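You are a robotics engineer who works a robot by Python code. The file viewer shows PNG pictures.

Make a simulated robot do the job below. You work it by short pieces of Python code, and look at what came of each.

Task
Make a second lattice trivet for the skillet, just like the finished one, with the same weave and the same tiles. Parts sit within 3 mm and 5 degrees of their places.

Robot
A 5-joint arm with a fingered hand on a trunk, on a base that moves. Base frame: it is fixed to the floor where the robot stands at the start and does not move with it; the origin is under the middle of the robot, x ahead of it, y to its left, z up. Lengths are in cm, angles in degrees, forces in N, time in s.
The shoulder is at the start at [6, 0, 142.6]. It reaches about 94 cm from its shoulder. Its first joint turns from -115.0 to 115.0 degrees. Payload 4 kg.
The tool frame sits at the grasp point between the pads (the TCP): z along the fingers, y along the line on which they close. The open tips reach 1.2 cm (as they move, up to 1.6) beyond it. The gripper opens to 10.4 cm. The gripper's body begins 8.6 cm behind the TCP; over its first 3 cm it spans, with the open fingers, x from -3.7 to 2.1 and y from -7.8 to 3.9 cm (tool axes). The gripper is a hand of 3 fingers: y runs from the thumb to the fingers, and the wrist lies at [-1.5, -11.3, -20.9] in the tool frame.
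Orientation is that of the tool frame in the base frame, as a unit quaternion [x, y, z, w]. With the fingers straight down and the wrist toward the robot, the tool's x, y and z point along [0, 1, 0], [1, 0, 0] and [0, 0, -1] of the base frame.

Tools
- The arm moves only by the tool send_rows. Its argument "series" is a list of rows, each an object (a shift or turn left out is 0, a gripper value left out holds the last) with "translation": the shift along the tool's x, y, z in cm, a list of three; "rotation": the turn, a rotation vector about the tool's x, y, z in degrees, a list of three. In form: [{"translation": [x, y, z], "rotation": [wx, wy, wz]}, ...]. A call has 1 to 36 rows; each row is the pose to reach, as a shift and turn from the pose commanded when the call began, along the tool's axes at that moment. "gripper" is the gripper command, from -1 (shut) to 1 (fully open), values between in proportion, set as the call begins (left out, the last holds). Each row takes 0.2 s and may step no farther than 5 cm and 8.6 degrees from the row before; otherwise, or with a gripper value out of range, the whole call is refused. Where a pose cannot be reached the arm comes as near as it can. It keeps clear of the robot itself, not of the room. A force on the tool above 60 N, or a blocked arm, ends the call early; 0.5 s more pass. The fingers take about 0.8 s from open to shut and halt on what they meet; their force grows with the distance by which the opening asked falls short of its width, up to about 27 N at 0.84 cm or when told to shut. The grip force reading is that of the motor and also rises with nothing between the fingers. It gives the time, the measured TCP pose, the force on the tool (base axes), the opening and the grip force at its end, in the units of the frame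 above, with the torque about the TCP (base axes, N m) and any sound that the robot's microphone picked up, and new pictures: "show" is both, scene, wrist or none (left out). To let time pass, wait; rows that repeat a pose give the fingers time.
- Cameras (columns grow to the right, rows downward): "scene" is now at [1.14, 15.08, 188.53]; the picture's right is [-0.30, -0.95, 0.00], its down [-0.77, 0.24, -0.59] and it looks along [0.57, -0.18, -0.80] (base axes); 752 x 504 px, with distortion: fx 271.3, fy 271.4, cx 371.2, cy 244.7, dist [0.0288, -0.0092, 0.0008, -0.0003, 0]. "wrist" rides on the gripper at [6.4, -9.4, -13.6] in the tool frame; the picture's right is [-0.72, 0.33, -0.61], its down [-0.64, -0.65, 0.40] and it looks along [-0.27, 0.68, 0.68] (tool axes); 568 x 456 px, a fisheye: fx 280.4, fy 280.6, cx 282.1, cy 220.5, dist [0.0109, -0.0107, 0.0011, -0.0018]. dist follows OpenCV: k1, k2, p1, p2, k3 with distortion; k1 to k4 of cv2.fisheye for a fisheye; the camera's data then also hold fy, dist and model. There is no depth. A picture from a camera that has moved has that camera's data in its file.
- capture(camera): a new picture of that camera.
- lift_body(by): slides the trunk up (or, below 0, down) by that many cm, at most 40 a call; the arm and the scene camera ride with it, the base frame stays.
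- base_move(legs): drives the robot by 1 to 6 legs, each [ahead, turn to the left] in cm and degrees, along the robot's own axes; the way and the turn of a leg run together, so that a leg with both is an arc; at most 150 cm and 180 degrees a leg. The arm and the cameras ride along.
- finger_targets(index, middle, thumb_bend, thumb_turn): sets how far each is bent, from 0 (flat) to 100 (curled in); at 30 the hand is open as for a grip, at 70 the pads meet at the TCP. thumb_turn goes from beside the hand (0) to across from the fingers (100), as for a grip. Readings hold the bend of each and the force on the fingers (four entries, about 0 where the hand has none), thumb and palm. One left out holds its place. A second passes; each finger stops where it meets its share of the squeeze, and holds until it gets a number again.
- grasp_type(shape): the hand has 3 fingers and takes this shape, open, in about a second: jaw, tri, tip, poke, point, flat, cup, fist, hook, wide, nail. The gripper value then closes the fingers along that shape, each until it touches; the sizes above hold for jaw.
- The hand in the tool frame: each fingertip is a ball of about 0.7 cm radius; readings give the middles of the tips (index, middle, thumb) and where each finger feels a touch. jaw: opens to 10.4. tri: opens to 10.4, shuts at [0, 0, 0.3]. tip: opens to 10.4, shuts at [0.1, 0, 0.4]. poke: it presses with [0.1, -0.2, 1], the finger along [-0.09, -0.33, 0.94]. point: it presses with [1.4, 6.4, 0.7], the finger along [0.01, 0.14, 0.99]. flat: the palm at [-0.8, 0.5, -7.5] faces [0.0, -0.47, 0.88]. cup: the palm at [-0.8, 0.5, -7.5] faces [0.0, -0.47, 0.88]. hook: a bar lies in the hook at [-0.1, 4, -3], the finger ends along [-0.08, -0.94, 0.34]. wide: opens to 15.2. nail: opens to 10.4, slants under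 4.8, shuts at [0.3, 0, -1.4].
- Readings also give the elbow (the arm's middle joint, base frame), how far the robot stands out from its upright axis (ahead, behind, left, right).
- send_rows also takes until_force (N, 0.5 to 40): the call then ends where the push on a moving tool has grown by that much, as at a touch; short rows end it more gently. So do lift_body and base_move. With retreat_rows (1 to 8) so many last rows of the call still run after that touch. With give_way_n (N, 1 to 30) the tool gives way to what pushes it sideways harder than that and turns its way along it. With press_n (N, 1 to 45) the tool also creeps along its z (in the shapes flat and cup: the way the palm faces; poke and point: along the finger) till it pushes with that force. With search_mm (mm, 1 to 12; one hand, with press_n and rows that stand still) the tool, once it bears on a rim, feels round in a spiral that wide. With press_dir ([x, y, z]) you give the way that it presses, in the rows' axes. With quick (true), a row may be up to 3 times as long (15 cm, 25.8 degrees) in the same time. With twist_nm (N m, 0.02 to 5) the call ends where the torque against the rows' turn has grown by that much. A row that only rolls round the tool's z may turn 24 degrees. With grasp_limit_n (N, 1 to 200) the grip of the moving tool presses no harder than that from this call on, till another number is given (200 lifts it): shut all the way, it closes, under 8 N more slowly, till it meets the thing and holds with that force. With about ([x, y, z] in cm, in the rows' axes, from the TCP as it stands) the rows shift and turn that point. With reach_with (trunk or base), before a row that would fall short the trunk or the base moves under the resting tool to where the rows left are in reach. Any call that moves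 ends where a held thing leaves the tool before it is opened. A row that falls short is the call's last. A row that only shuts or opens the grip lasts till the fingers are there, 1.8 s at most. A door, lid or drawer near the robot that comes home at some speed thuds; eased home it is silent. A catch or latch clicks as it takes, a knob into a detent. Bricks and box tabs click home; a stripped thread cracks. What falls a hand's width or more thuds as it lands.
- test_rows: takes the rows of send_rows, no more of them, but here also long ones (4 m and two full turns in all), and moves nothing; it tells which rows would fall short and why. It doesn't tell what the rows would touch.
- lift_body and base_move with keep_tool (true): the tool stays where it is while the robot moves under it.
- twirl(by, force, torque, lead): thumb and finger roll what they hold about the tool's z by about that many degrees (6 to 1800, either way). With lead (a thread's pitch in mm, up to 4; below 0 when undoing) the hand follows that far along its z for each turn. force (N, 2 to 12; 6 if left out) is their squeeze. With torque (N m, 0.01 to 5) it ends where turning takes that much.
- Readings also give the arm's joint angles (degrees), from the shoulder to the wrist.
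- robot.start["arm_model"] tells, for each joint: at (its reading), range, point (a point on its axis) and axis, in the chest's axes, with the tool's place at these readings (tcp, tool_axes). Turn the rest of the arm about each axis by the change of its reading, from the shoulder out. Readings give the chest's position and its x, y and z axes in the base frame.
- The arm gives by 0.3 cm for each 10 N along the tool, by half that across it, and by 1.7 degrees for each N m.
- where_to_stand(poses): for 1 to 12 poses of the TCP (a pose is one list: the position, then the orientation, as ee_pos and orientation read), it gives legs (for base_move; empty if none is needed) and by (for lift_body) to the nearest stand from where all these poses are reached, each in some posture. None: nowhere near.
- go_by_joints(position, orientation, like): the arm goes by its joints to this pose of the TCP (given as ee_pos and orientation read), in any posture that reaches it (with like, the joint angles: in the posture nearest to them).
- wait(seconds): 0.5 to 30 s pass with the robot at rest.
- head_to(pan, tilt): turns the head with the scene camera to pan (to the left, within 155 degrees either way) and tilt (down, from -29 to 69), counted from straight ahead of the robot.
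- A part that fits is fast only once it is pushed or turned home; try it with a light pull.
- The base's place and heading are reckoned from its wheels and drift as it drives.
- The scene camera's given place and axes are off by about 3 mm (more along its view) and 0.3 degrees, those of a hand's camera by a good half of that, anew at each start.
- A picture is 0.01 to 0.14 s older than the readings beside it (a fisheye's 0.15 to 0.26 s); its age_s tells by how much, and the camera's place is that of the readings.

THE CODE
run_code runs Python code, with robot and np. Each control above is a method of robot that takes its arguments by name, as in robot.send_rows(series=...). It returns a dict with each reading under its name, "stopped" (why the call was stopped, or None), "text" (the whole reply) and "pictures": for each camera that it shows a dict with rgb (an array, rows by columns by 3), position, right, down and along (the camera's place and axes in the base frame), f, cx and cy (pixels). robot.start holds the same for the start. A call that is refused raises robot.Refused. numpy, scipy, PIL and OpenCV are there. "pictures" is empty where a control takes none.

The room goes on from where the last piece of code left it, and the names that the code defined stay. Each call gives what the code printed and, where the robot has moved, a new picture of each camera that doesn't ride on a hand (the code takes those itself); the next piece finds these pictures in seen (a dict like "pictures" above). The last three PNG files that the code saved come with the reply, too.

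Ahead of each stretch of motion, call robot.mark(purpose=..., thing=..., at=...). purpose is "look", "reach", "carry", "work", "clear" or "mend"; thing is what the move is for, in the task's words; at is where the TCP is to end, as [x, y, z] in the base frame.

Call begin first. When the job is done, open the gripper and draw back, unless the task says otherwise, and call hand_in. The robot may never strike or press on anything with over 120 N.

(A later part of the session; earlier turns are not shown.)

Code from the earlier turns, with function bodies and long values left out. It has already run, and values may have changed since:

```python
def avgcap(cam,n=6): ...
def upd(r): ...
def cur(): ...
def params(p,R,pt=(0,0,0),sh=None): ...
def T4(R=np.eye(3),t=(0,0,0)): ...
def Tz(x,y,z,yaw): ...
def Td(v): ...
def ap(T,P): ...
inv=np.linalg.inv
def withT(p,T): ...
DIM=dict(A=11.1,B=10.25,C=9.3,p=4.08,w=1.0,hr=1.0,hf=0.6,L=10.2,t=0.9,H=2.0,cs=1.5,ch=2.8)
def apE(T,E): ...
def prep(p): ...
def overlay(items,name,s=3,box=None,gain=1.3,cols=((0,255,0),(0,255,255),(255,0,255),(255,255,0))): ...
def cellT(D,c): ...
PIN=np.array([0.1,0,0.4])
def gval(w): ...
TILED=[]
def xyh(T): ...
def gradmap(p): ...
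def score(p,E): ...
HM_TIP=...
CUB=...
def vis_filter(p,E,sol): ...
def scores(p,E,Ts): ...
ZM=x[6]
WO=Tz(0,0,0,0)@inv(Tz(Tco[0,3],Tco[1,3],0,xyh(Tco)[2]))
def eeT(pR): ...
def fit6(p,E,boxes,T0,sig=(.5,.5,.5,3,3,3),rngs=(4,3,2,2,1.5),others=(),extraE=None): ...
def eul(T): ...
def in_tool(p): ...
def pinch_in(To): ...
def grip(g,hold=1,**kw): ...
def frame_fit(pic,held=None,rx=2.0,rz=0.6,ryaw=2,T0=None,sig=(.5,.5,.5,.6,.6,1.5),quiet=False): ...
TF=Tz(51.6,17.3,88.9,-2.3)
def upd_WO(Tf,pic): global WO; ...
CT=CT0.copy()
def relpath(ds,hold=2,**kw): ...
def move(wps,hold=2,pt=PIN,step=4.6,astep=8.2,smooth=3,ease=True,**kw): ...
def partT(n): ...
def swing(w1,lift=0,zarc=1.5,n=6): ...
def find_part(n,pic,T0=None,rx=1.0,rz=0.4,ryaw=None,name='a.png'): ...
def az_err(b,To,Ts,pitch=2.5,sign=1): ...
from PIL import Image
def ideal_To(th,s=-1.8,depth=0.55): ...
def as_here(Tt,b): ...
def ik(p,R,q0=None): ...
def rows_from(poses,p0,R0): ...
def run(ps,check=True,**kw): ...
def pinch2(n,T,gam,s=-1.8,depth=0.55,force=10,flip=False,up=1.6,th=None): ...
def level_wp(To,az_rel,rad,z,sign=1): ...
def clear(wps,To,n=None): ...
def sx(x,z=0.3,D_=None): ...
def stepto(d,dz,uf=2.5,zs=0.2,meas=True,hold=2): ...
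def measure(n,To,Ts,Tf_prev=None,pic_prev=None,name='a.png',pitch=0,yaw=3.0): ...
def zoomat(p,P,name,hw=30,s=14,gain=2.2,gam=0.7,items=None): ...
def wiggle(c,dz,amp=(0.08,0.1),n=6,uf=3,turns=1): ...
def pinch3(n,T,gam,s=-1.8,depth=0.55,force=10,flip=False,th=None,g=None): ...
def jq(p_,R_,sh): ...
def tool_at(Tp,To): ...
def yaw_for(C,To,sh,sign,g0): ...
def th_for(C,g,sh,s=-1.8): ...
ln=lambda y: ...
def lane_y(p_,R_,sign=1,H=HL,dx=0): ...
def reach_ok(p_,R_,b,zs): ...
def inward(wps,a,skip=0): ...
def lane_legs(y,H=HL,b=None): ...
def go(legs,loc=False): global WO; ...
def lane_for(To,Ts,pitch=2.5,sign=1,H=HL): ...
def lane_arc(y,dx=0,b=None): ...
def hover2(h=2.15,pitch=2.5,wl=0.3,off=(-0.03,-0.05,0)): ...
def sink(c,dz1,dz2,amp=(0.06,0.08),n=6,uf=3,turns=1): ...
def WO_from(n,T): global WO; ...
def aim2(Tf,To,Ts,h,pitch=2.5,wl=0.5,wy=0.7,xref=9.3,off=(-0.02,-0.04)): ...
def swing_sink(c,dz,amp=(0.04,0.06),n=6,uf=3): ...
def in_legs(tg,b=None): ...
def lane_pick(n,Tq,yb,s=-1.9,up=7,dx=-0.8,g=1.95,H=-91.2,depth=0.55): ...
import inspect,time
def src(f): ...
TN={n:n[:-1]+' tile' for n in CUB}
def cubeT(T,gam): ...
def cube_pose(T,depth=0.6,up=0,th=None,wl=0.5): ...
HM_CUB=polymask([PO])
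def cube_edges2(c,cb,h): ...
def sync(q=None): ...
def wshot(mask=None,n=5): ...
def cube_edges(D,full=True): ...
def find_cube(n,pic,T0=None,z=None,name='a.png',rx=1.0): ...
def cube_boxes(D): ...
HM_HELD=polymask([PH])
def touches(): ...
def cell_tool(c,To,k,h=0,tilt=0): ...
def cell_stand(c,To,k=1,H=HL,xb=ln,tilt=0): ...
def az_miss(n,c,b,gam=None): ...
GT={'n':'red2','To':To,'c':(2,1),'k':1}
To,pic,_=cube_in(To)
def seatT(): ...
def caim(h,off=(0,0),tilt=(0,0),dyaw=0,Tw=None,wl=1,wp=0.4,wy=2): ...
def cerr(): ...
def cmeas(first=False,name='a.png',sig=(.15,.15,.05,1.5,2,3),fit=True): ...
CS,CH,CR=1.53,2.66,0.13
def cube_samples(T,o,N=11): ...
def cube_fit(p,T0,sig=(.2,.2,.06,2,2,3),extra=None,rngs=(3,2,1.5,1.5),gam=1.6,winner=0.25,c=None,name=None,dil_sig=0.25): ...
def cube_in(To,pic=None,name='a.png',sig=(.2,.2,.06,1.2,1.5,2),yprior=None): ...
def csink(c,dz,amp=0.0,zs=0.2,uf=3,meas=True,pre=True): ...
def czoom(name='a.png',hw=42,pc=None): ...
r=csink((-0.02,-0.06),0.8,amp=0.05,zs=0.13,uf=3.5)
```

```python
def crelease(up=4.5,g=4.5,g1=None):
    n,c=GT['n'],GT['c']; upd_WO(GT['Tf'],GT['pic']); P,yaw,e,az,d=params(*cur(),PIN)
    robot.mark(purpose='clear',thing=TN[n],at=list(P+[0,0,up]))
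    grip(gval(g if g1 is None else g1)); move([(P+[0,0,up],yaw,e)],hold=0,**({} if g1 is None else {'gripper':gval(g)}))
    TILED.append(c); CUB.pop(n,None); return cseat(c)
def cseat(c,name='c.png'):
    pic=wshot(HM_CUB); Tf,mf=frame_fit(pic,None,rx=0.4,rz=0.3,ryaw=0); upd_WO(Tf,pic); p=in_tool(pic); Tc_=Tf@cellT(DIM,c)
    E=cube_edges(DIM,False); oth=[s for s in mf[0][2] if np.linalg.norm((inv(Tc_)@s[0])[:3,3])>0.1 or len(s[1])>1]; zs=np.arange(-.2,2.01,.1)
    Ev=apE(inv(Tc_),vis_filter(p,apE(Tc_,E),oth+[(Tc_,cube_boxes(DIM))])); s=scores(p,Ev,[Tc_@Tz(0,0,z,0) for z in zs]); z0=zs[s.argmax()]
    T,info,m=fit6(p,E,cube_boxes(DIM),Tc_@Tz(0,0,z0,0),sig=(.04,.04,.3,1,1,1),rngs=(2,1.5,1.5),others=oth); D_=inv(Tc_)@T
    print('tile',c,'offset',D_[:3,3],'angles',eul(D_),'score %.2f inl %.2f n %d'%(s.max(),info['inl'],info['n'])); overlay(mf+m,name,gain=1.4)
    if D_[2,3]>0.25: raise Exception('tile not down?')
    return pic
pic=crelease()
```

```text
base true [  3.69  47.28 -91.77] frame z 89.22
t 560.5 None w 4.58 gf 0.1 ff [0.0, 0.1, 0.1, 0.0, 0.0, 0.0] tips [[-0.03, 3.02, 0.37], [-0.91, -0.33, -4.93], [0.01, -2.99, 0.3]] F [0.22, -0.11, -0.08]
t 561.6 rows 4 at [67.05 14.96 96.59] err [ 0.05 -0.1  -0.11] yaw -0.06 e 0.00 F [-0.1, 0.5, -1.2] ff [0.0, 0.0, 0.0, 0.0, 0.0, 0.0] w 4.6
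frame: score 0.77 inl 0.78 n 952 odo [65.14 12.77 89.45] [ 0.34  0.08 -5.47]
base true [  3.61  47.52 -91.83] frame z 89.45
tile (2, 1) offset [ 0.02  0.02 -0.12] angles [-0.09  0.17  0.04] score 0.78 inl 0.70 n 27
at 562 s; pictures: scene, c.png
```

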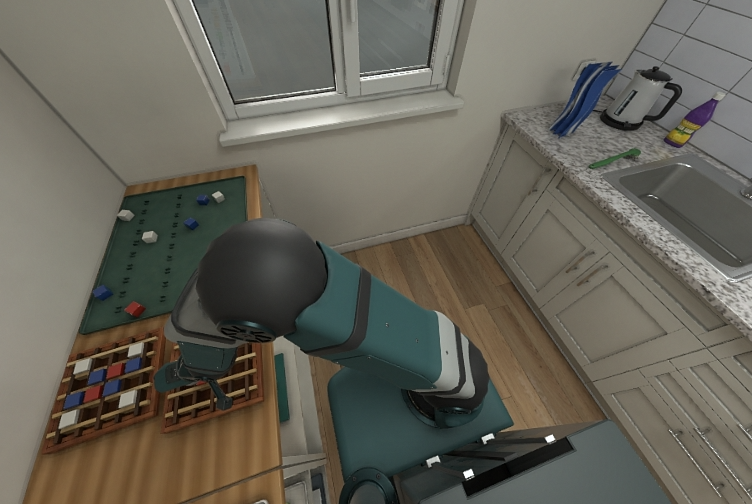

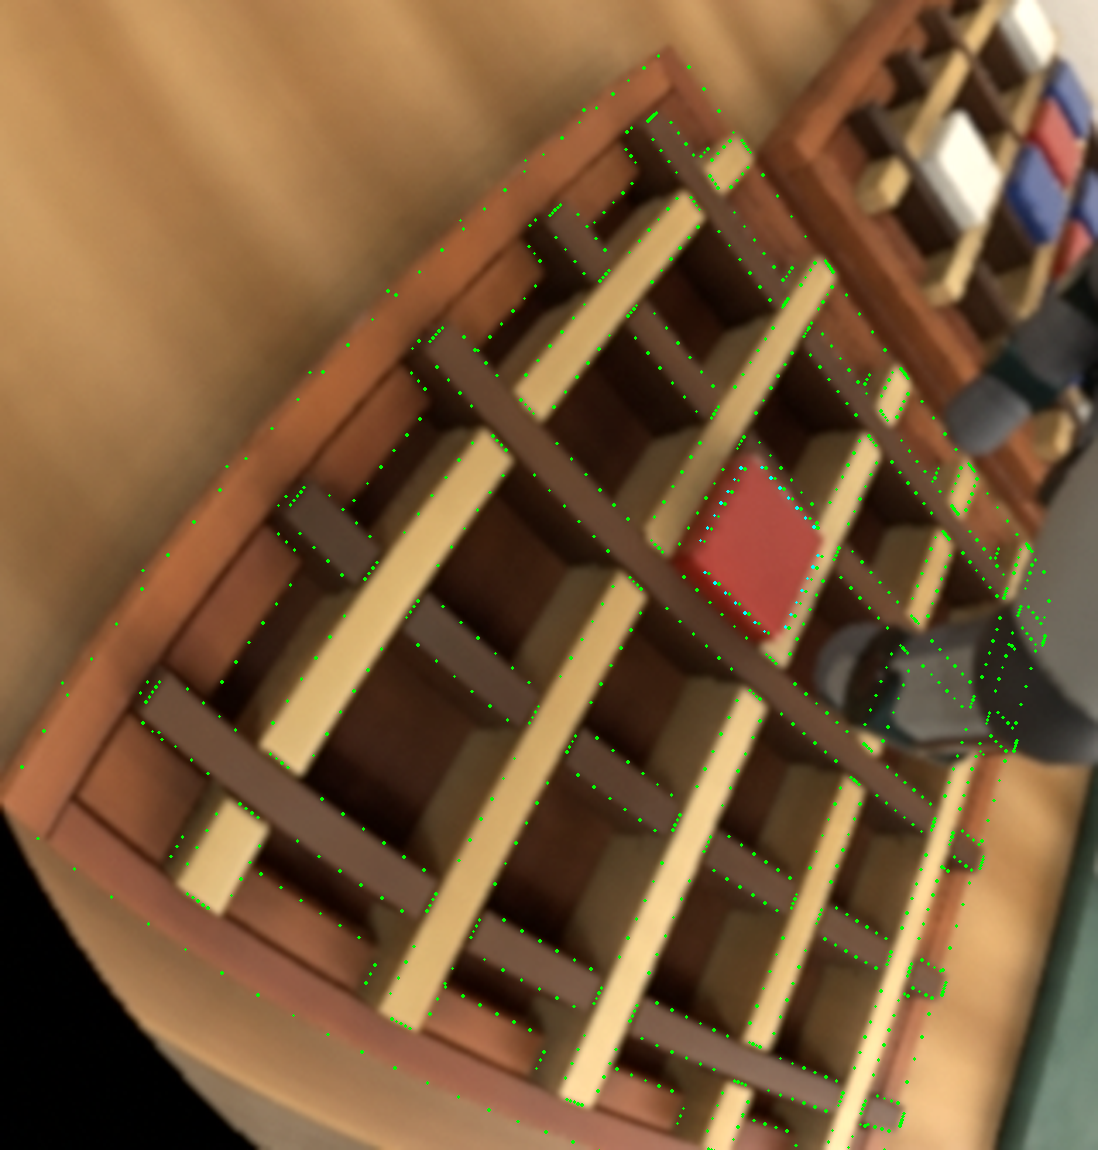

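```python
def wshot(mask=None,n=5):
    time.sleep(0.7); robot.capture(camera='wrist'); p=avgcap('wrist',n); sync(p); p['mask']=HM_TIP if mask is None else mask; prep(p); gradmap(p); p['ee']=cur(); p['WO']=WO.copy(); return p
def find_cube(n,pic,T0=None,z=None,name='a.png',rx=1.0):
    T=find_part(n,pic,T0=T0,rx=rx,name=None); p=withT(pic,eeT(pic['ee'])@CT); z=ZM if z is None else z
    v=T[:3,3]+[0,0,1.3]-p['position']; T=Tz(*(T[:3,3]+v*(z-T[2,3])/v[2]),xyh(T)[2])
    T,info=cube_fit(p,T,sig=(.5,.5,.06,.2,.2,4),gam=1.4,c=np.array([0,0,1.3]),name=name,dil_sig=0.15); print('  on the mat:',T[:3,3],'yaw %.1f inl %.2f n %d'%(xyh(T)[2],info['inl'],info['n']),'true',xyh(WO@T))
    return T
def chover(n,gam,up=4.0,zarc=1.5,inw=0):
    Tq=cubeT(partT(n),gam+xyh(inv(WO))[2]); w=cube_pose(Tq,up=up)
    robot.mark(purpose='reach',thing=TN[n],at=list(w[0]-[0,0,up]))
    wps=swing(w,zarc=zarc,n=5); move(inward(wps,inw) if inw else wps,hold=0,gripper=gval(4.5)); return Tq
def cgrab(n,Tq,depth=0.62,rx=1.0,th=None):
    pic=wshot(HM_CUB); Tq=find_cube(n,pic,Tq,rx=rx,name='a.png'); w=cube_pose(Tq,depth=depth,th=th); P=params(*cur(),PIN)[0]
    if np.linalg.norm((w[0]-P)[:2])>2.5: raise Exception('far off')
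    robot.mark(purpose='reach',thing=TN[n],at=list(w[0]))
    pre=[(np.r_[w[0][:2],w[0][2]+1.8],w[1],w[2])] if np.linalg.norm((w[0]-P)[:2])>0.35 else []
    r=move(pre+[w],hold=1,step=1.0,until_force=3,smooth=0.8)
    if r['stopped']: raise Exception('touched on the way down')
    pic=wshot(HM_CUB); To,info=cube_fit(in_tool(pic),inv(eeT(cur()))@Tq,sig=(.15,.15,.05,.2,.2,1),gam=1.4,c=np.array([0,0,1.3]),dil_sig=0.15); c=pinch_in(To); print('straddle',c,'inl %.2f'%info['inl'])
    if np.abs(c[:2]).max()>0.5 or abs(c[2]-DIM['ch']+depth)>0.35: raise Exception('off')
    Tq=eeT(cur())@To; d=To[:3,:3]@np.array([0,0,np.clip(DIM['ch']-depth-c[2],-.2,0)])
    r=upd(robot.send_rows(series=[{'translation':[float(v) for v in d],'rotation':[0,0,0]}]*3,gripper=-1,grasp_limit_n=10)); print('grip',r['grip_width'],r['finger forces'],r['touch'])
    pic=wshot(HM_HELD); To=inv(eeT(cur()))@Tq; tc=touches(); yp=pinch_in(To)[1]-ap(inv(To),(tc[0]+tc[1])/2)[1]
    To,_,_=cube_in(To,pic,name='b.png',sig=(.15,.2,.04,.5,.5,1.5),yprior=yp); GT.clear(); GT.update(n=n,To=To,To0=To); return To
Tq=chover('white1',-17)
To=cgrab('white1',Tq)
```

```text
theta -19.0 (free -19.0) err [-0.  0. -0.] wrist dist 57.8 [ 69.01 -10.65  90.41]
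t 563.9 rows 9 at [ 68.8  -10.61  94.71] err [-0.2   0.04  0.3 ] yaw 0.27 e -0.11 F [0.0, 0.7, -0.2] ff [0.0, 0.0, 0.0, 0.1, 0.0, 0.1] w 4.6
white1 score 0.75 inl 0.94 n 64 [ 68.78 -10.33  88.44] [-0.04  0.13 72.59] moved [0.23 0.32 0.08]
  on the mat: [ 68.82 -10.44  88.38] yaw 72.5 inl 0.94 n 89 true [56.56 -5.66 75.7 ]
theta -21.9 (free -21.9) err [ 0. -0. -0.] wrist dist 57.6 [ 68.82 -10.44  90.41]
t 566.6 rows 8 at [ 69.02 -10.44  90.24] err [ 0.2  -0.   -0.16] yaw -0.05 e -0.02 F [1.1, 0.4, -0.7] ff [0.0, 0.0, 0.0, 0.0, 0.0, 0.0] w 4.6
straddle [ 0.17 -0.17  1.85] inl 0.91
grip 2.87 [8.0, 0.0, 0.0, 0.1, 8.1, 0.1] [[0.03, 1.28, 0.26], None, [-0.04, -1.68, 0.31]]
in hand: inl 0.97 n 43 dil 0.12 pinch in tile [ 0.13 -0.21  1.8 ] angles [-0.03  0.02 71.93]
at 569 s; pictures: scene, a.png, b.png
```

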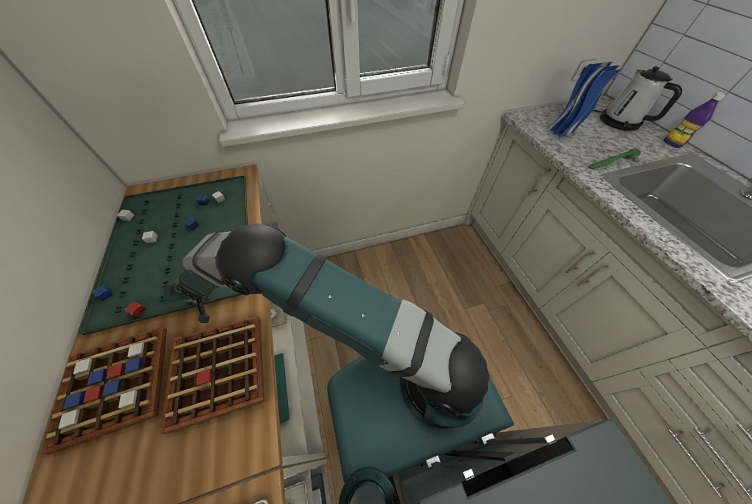

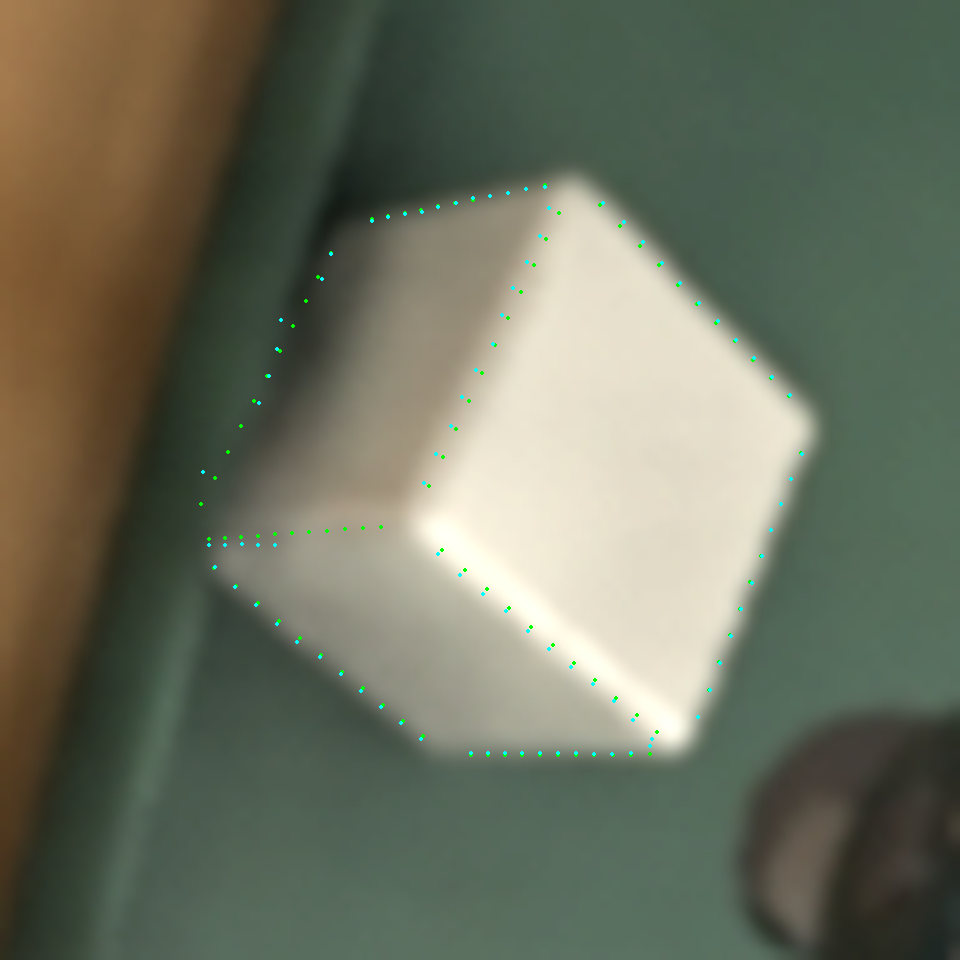

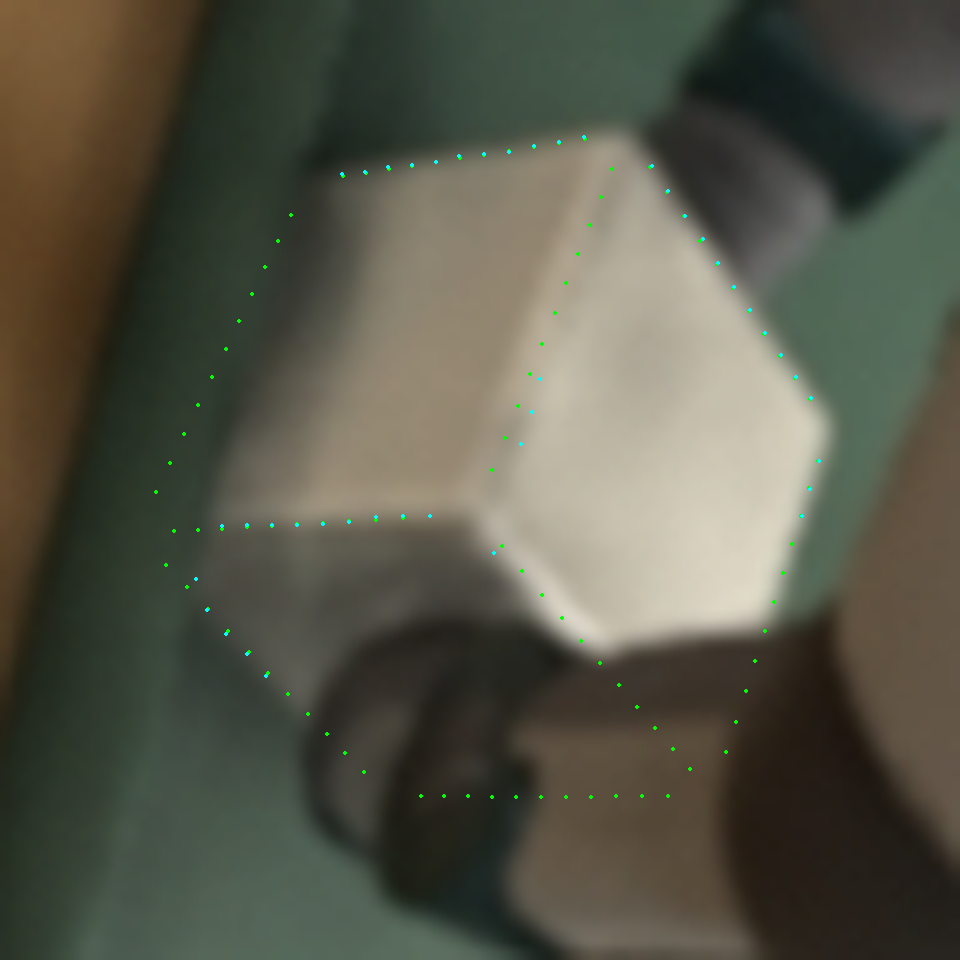

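```python
def ccarry(c,k,h=0.4,lift=4.5,zarc=1.0,first=False,inw=0,**kw):
    GT.update(c=c,k=k); w=caim(h,**kw); w2=(w[0]+[0,0,2.2],w[1],w[2])
    robot.mark(purpose='carry',thing=TN[GT['n']],at=list(w[0]-[0,0,h+1]))
    wps=swing(w2,lift=lift,zarc=zarc,n=5); wps=inward(wps,inw,skip=1 if lift else 0) if inw else wps; wps.append((w[0],wps[-1][1],w[2]))
    move(wps,hold=1,smooth=2); GT['Tw']=inv(WO)@TF; return cmeas(first=True)
ccarry((3,3),1); czoom('b.png')
```

```text
aim: tilt x 0.0 y 0.3 yaw -0.0, wrist dist 48.2
t 571.0 rows 9 at [70.66  6.27 93.15] err [-0.11 -0.05 -0.16] yaw 0.09 e -0.04 F [0.6, 0.8, -1.1] ff [8.2, 0.0, 0.0, 0.0, 8.2, 0.0] w 2.72
in hand: inl 0.98 n 58 dil 0.35 pinch in tile [ 0.08 -0.24  1.82] angles [-1.12  0.84 84.06]
frame: score 0.77 inl 0.71 n 682 odo [65.1  12.81 89.24] [ 0.56  0.15 -5.47]
tile vs cell: bottom x -0.09 y 0.00 above slats 0.28 | tilt x -1.3 y 1.4 yaw -0.5
at 571 s; pictures: scene, a.png, b.png
```

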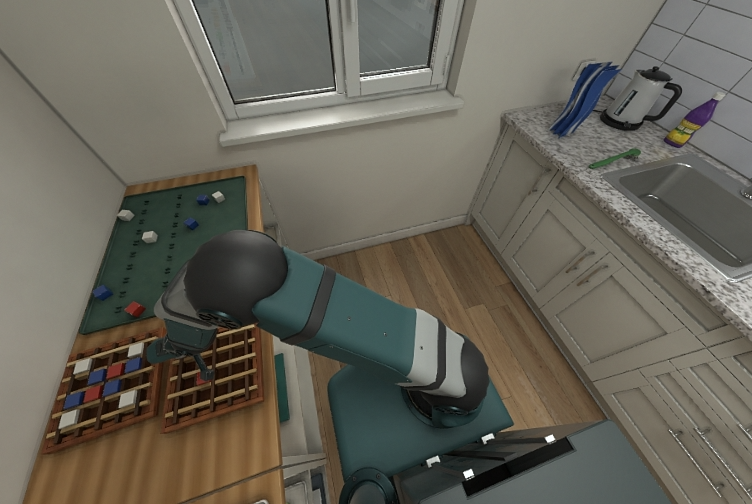

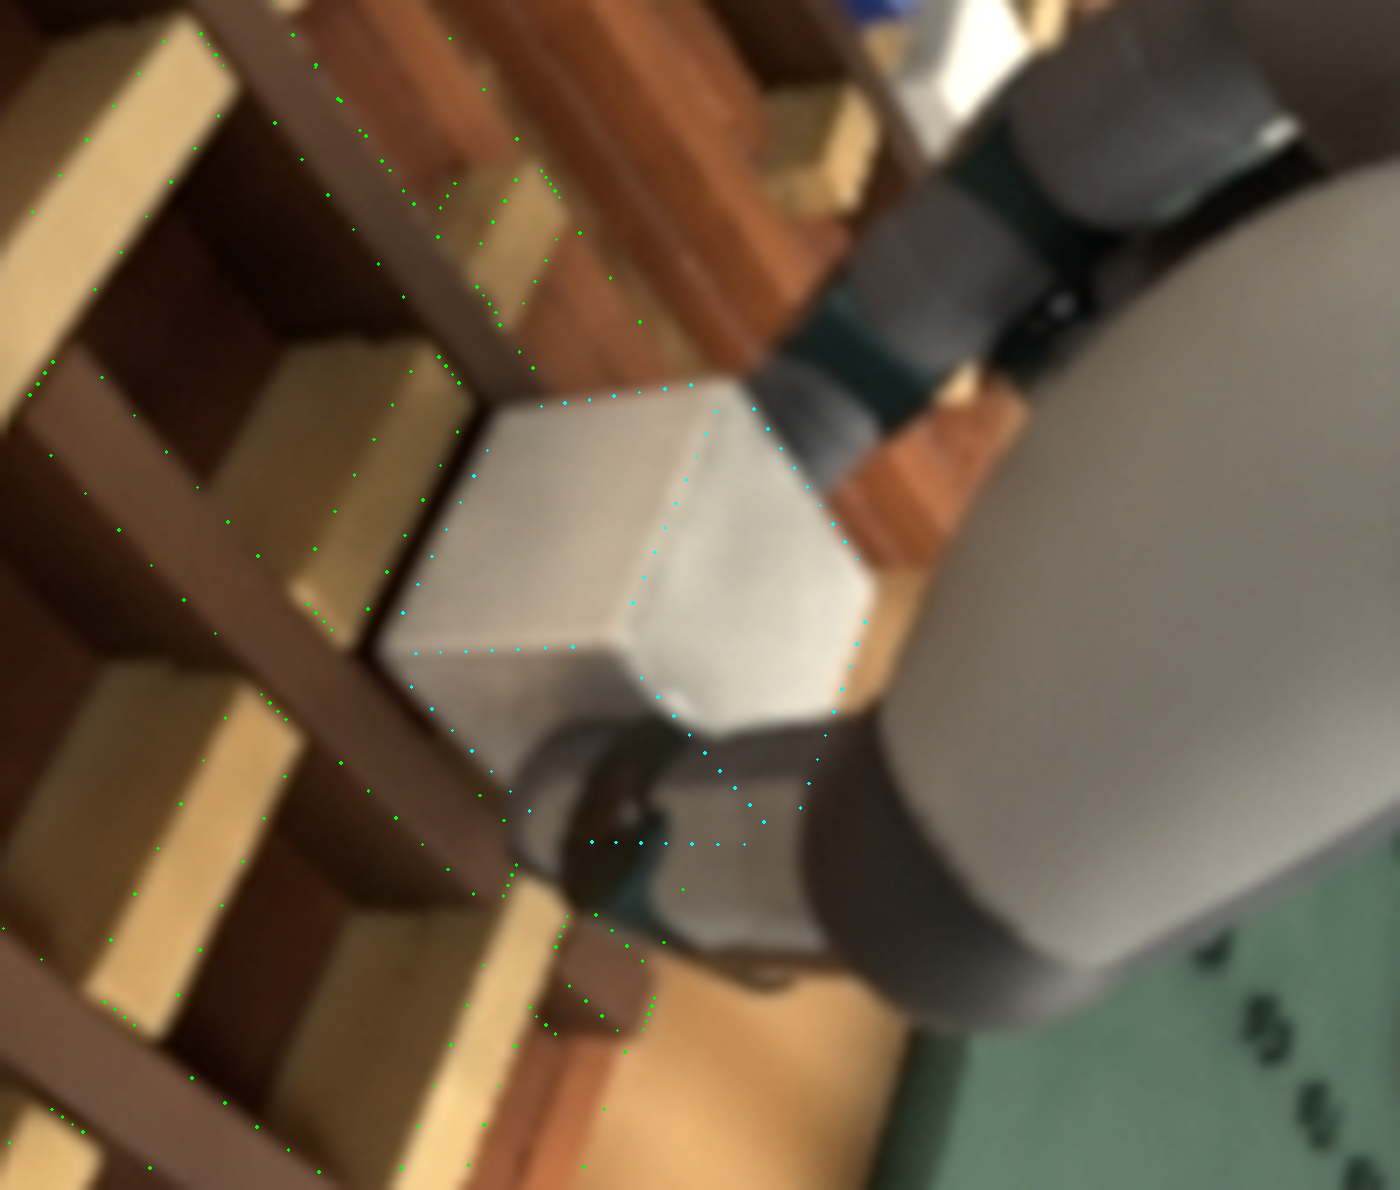

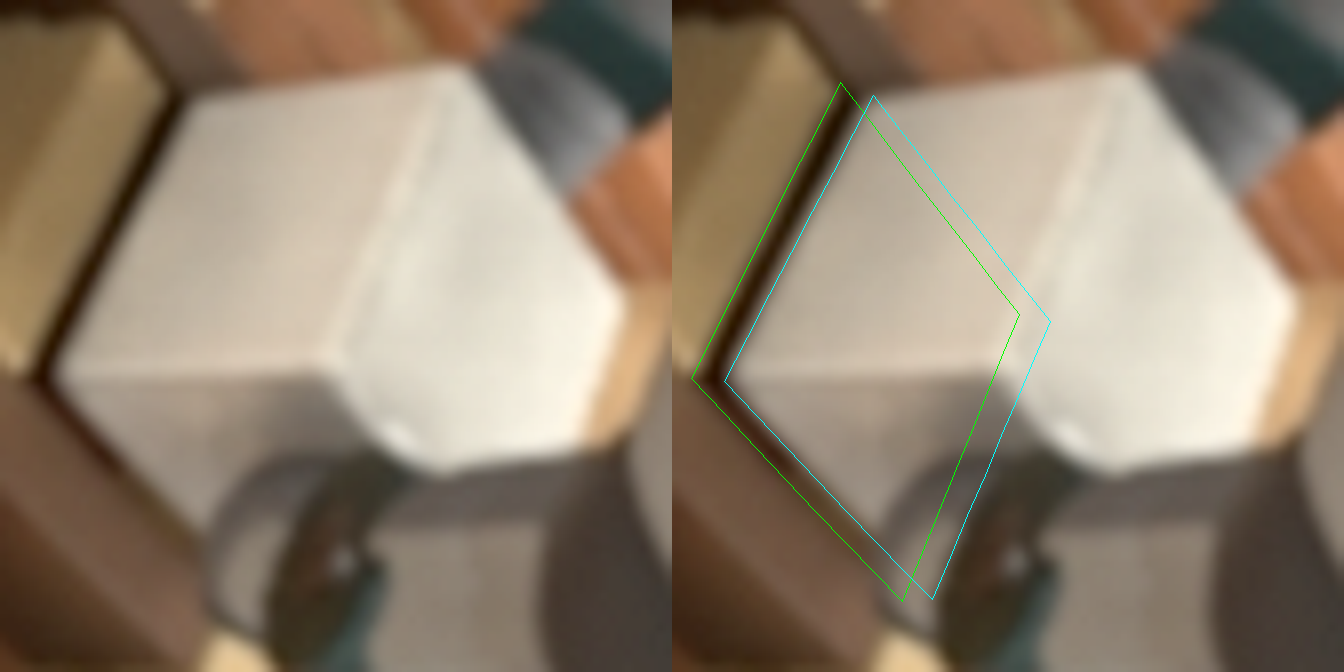

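```python
r=csink((0.10,-0.05),1.15,amp=0.04,zs=0.17,uf=3.5); czoom('b.png')
```

```text
STOPPED stopped in row 7: the force on the tool changed by as much as was asked; the commanded pose now lies on the row's line, as far along as the tool got
t 573.0 moved [-0.1   0.23 -0.5 ] z 92.72 F [0.2, -0.5, 2.0] ff [8.5, 0.1, 0.1, 0.0, 8.5, 0.0] w 2.68
in hand: inl 0.66 n 53 dil -0.20 pinch in tile [ 0.06 -0.2   1.79] angles [-1.17 -1.53 85.06]
frame: score 0.78 inl 0.74 n 653 odo [65.08 12.85 89.28] [ 0.38  0.09 -5.47]
tile vs cell: bottom x 0.15 y -0.03 above slats -0.17 | tilt x -1.3 y -1.1 yaw 0.5
at 573 s; pictures: scene, a.png, b.png
```

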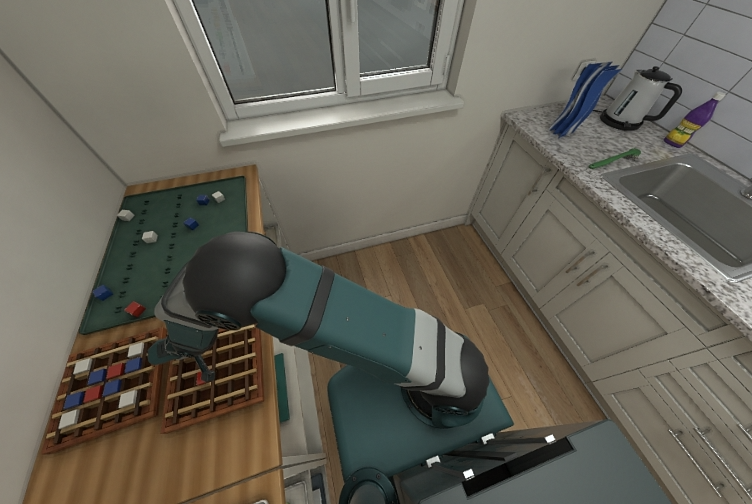

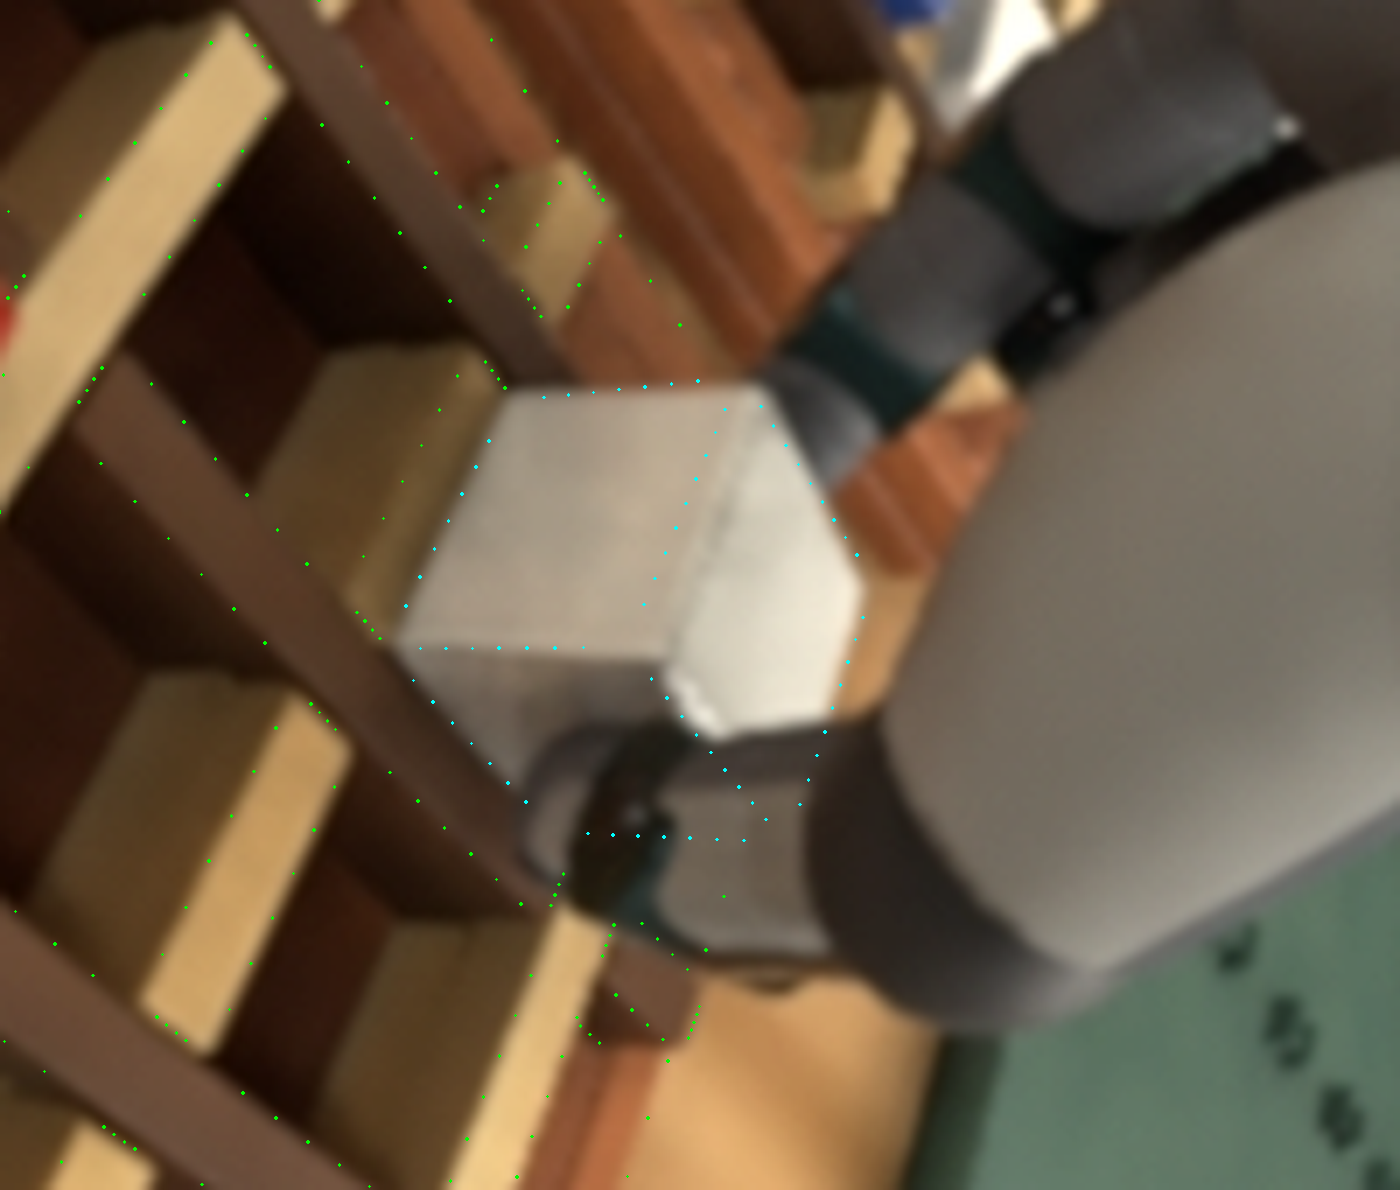

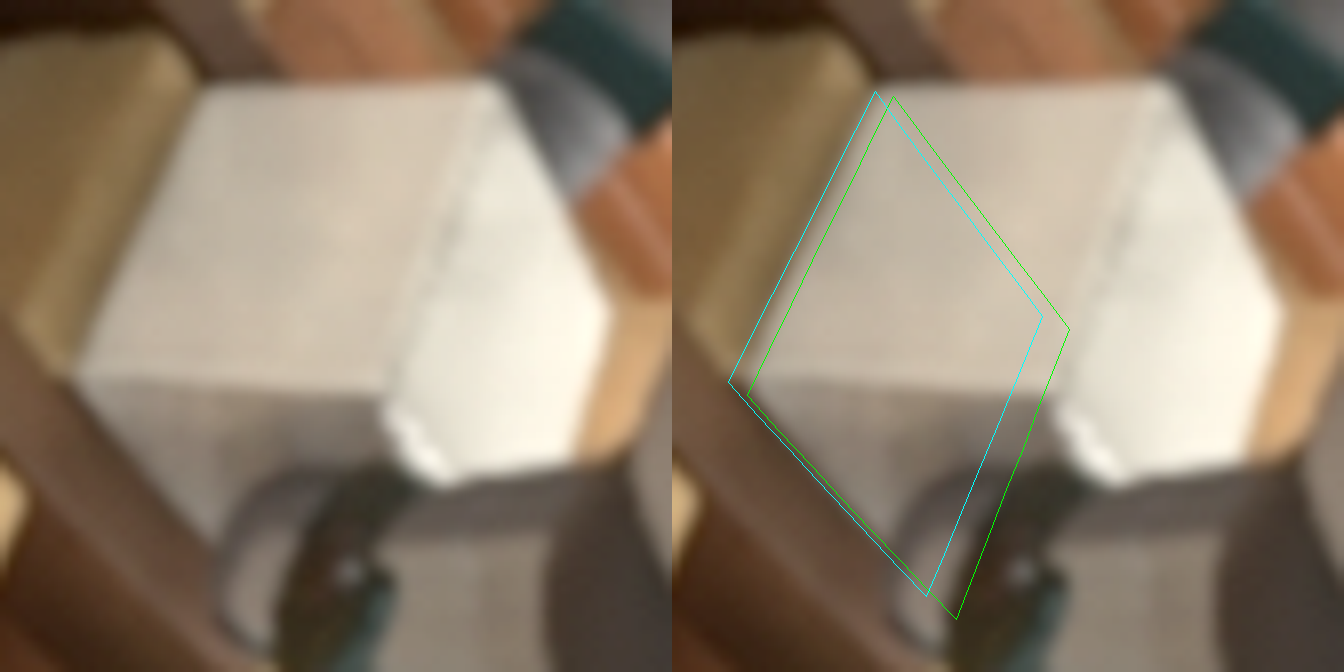

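```python
def cube_tilt(pic=None,rng=(-16,16.1,2),name='c.png'):
    pic=GT['pic'] if pic is None else pic; p=in_tool(pic); To=GT['To0']; c=pinch_in(To); out=[]
    Ts=[To@T4(t=c)@Td([0,0,0,0,a,0])@T4(t=-c+[dx,0,dz]) for a in np.arange(*rng) for dx in (-.1,0,.1) for dz in (0,.1,.2)]
    s=[score(p,vis_filter(p,apE(T,cube_edges(DIM)),[(T,cube_boxes(DIM))])) for T in Ts]
    GT['To'],_,_=cube_in(Ts[int(np.argmax(s))],pic,name=name,sig=(.15,.2,.08,1.5,3,2)); return cerr()
D_=cube_tilt(); czoom('b.png')
def corners(D_=None):
    D_=GT['D'] if D_ is None else D_
    print('bottom corners',[np.round(ap(D_,[a*CS,b*CS,0])-[0,0,DIM['H']],2).tolist() for a,b in ((1,1),(1,-1),(-1,-1),(-1,1))],'pinch',ap(inv(seatT())@inv(GT['Tf']),PIN))
corners()
```

```text
in hand: inl 0.95 n 51 dil 0.20 pinch in tile [ 0.1  -0.23  1.74] angles [-0.8  -8.19 85.77]
tile vs cell: bottom x 0.32 y 0.01 above slats -0.11 | tilt x -0.9 y -7.8 yaw 1.3
bottom corners [[1.8, 1.57, 0.07], [1.86, -1.49, 0.12], [-1.17, -1.55, -0.3], [-1.23, 1.51, -0.34]] pinch [ 0.18 -0.19  3.59]
at 573 s; pictures: c.png, b.png
```

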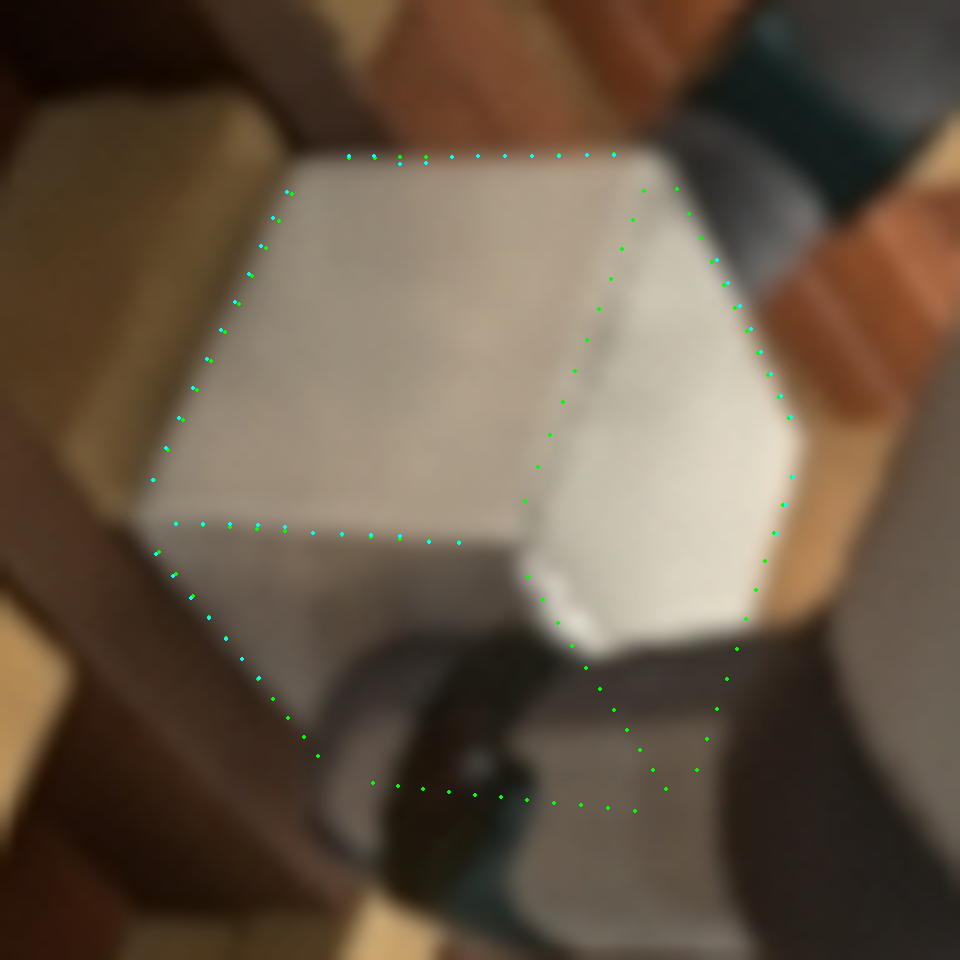

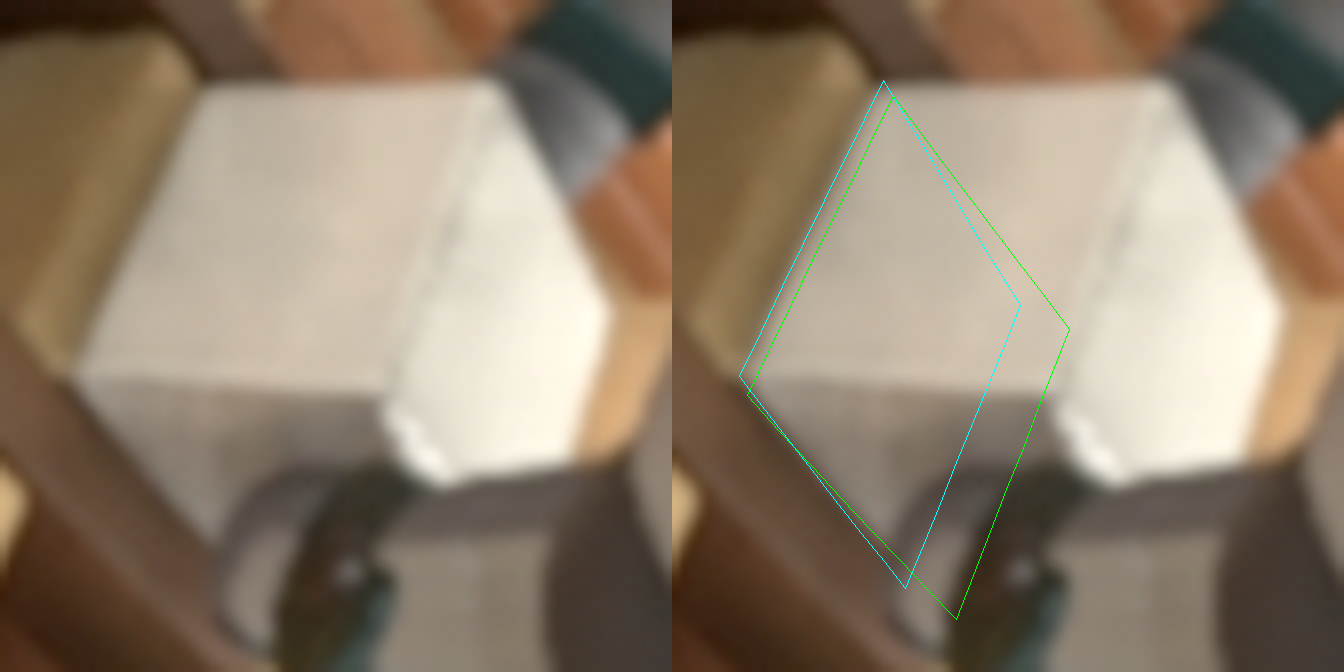

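```python
def cpath(pts,uf=3.5,hold=2,meas=True,tilt=False,**kw):
    Rs=(GT['Tw']@seatT())[:3,:3]; p0=cur()[0]; r=relpath([Rs@np.array(v,float) for v in pts],until_force=uf,hold=hold,**kw)
    if meas: cmeas(sig=(.1,.1,.05,1,3 if tilt else 1.2,1.5)); print('moved in cell axes',Rs.T@(cur()[0]-p0)); corners()
    return r
robot.mark(purpose='carry',thing='white tile',at=list(params(*cur(),PIN)[0]+[0,-0.2,-0.8]))
r=cpath([(-0.14,-0.01,0.03),(-0.28,-0.02,0.02),(-0.29,-0.03,-0.1),(-0.28,-0.04,-0.25),(-0.25,-0.04,-0.4),(-0.2,-0.03,-0.55),(-0.15,-0.03,-0.7)],tilt=True); czoom('b.png')
```

```text
STOPPED stopped in row 8: the force on the tool changed by as much as was asked; the commanded pose now lies on the row's line, as far along as the tool got
t 575.0 moved [-0.12 -0.25 -0.52] z 92.30 F [-0.1, -1.9, 1.6] ff [8.3, 0.0, 0.1, 0.1, 8.7, 0.0] w 2.68
in hand: inl 0.89 n 48 dil -0.18 pinch in tile [ 0.1  -0.2   1.68] angles [ -1.28 -17.43  86.86]
frame: score 0.77 inl 0.70 n 642 odo [65.15 12.94 89.22] [ 0.39  0.1  -5.47]
tile vs cell: bottom x 0.28 y -0.16 above slats -0.43 | tilt x -1.4 y -17.0 yaw 2.4
moved in cell axes [-0.19 -0.2  -0.48]
bottom corners [[1.69, 1.43, -0.02], [1.79, -1.62, 0.05], [-1.13, -1.74, -0.84], [-1.24, 1.31, -0.91]] pinch [-0.11 -0.33  3.17]
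at 575 s; pictures: scene, a.png, b.png
```

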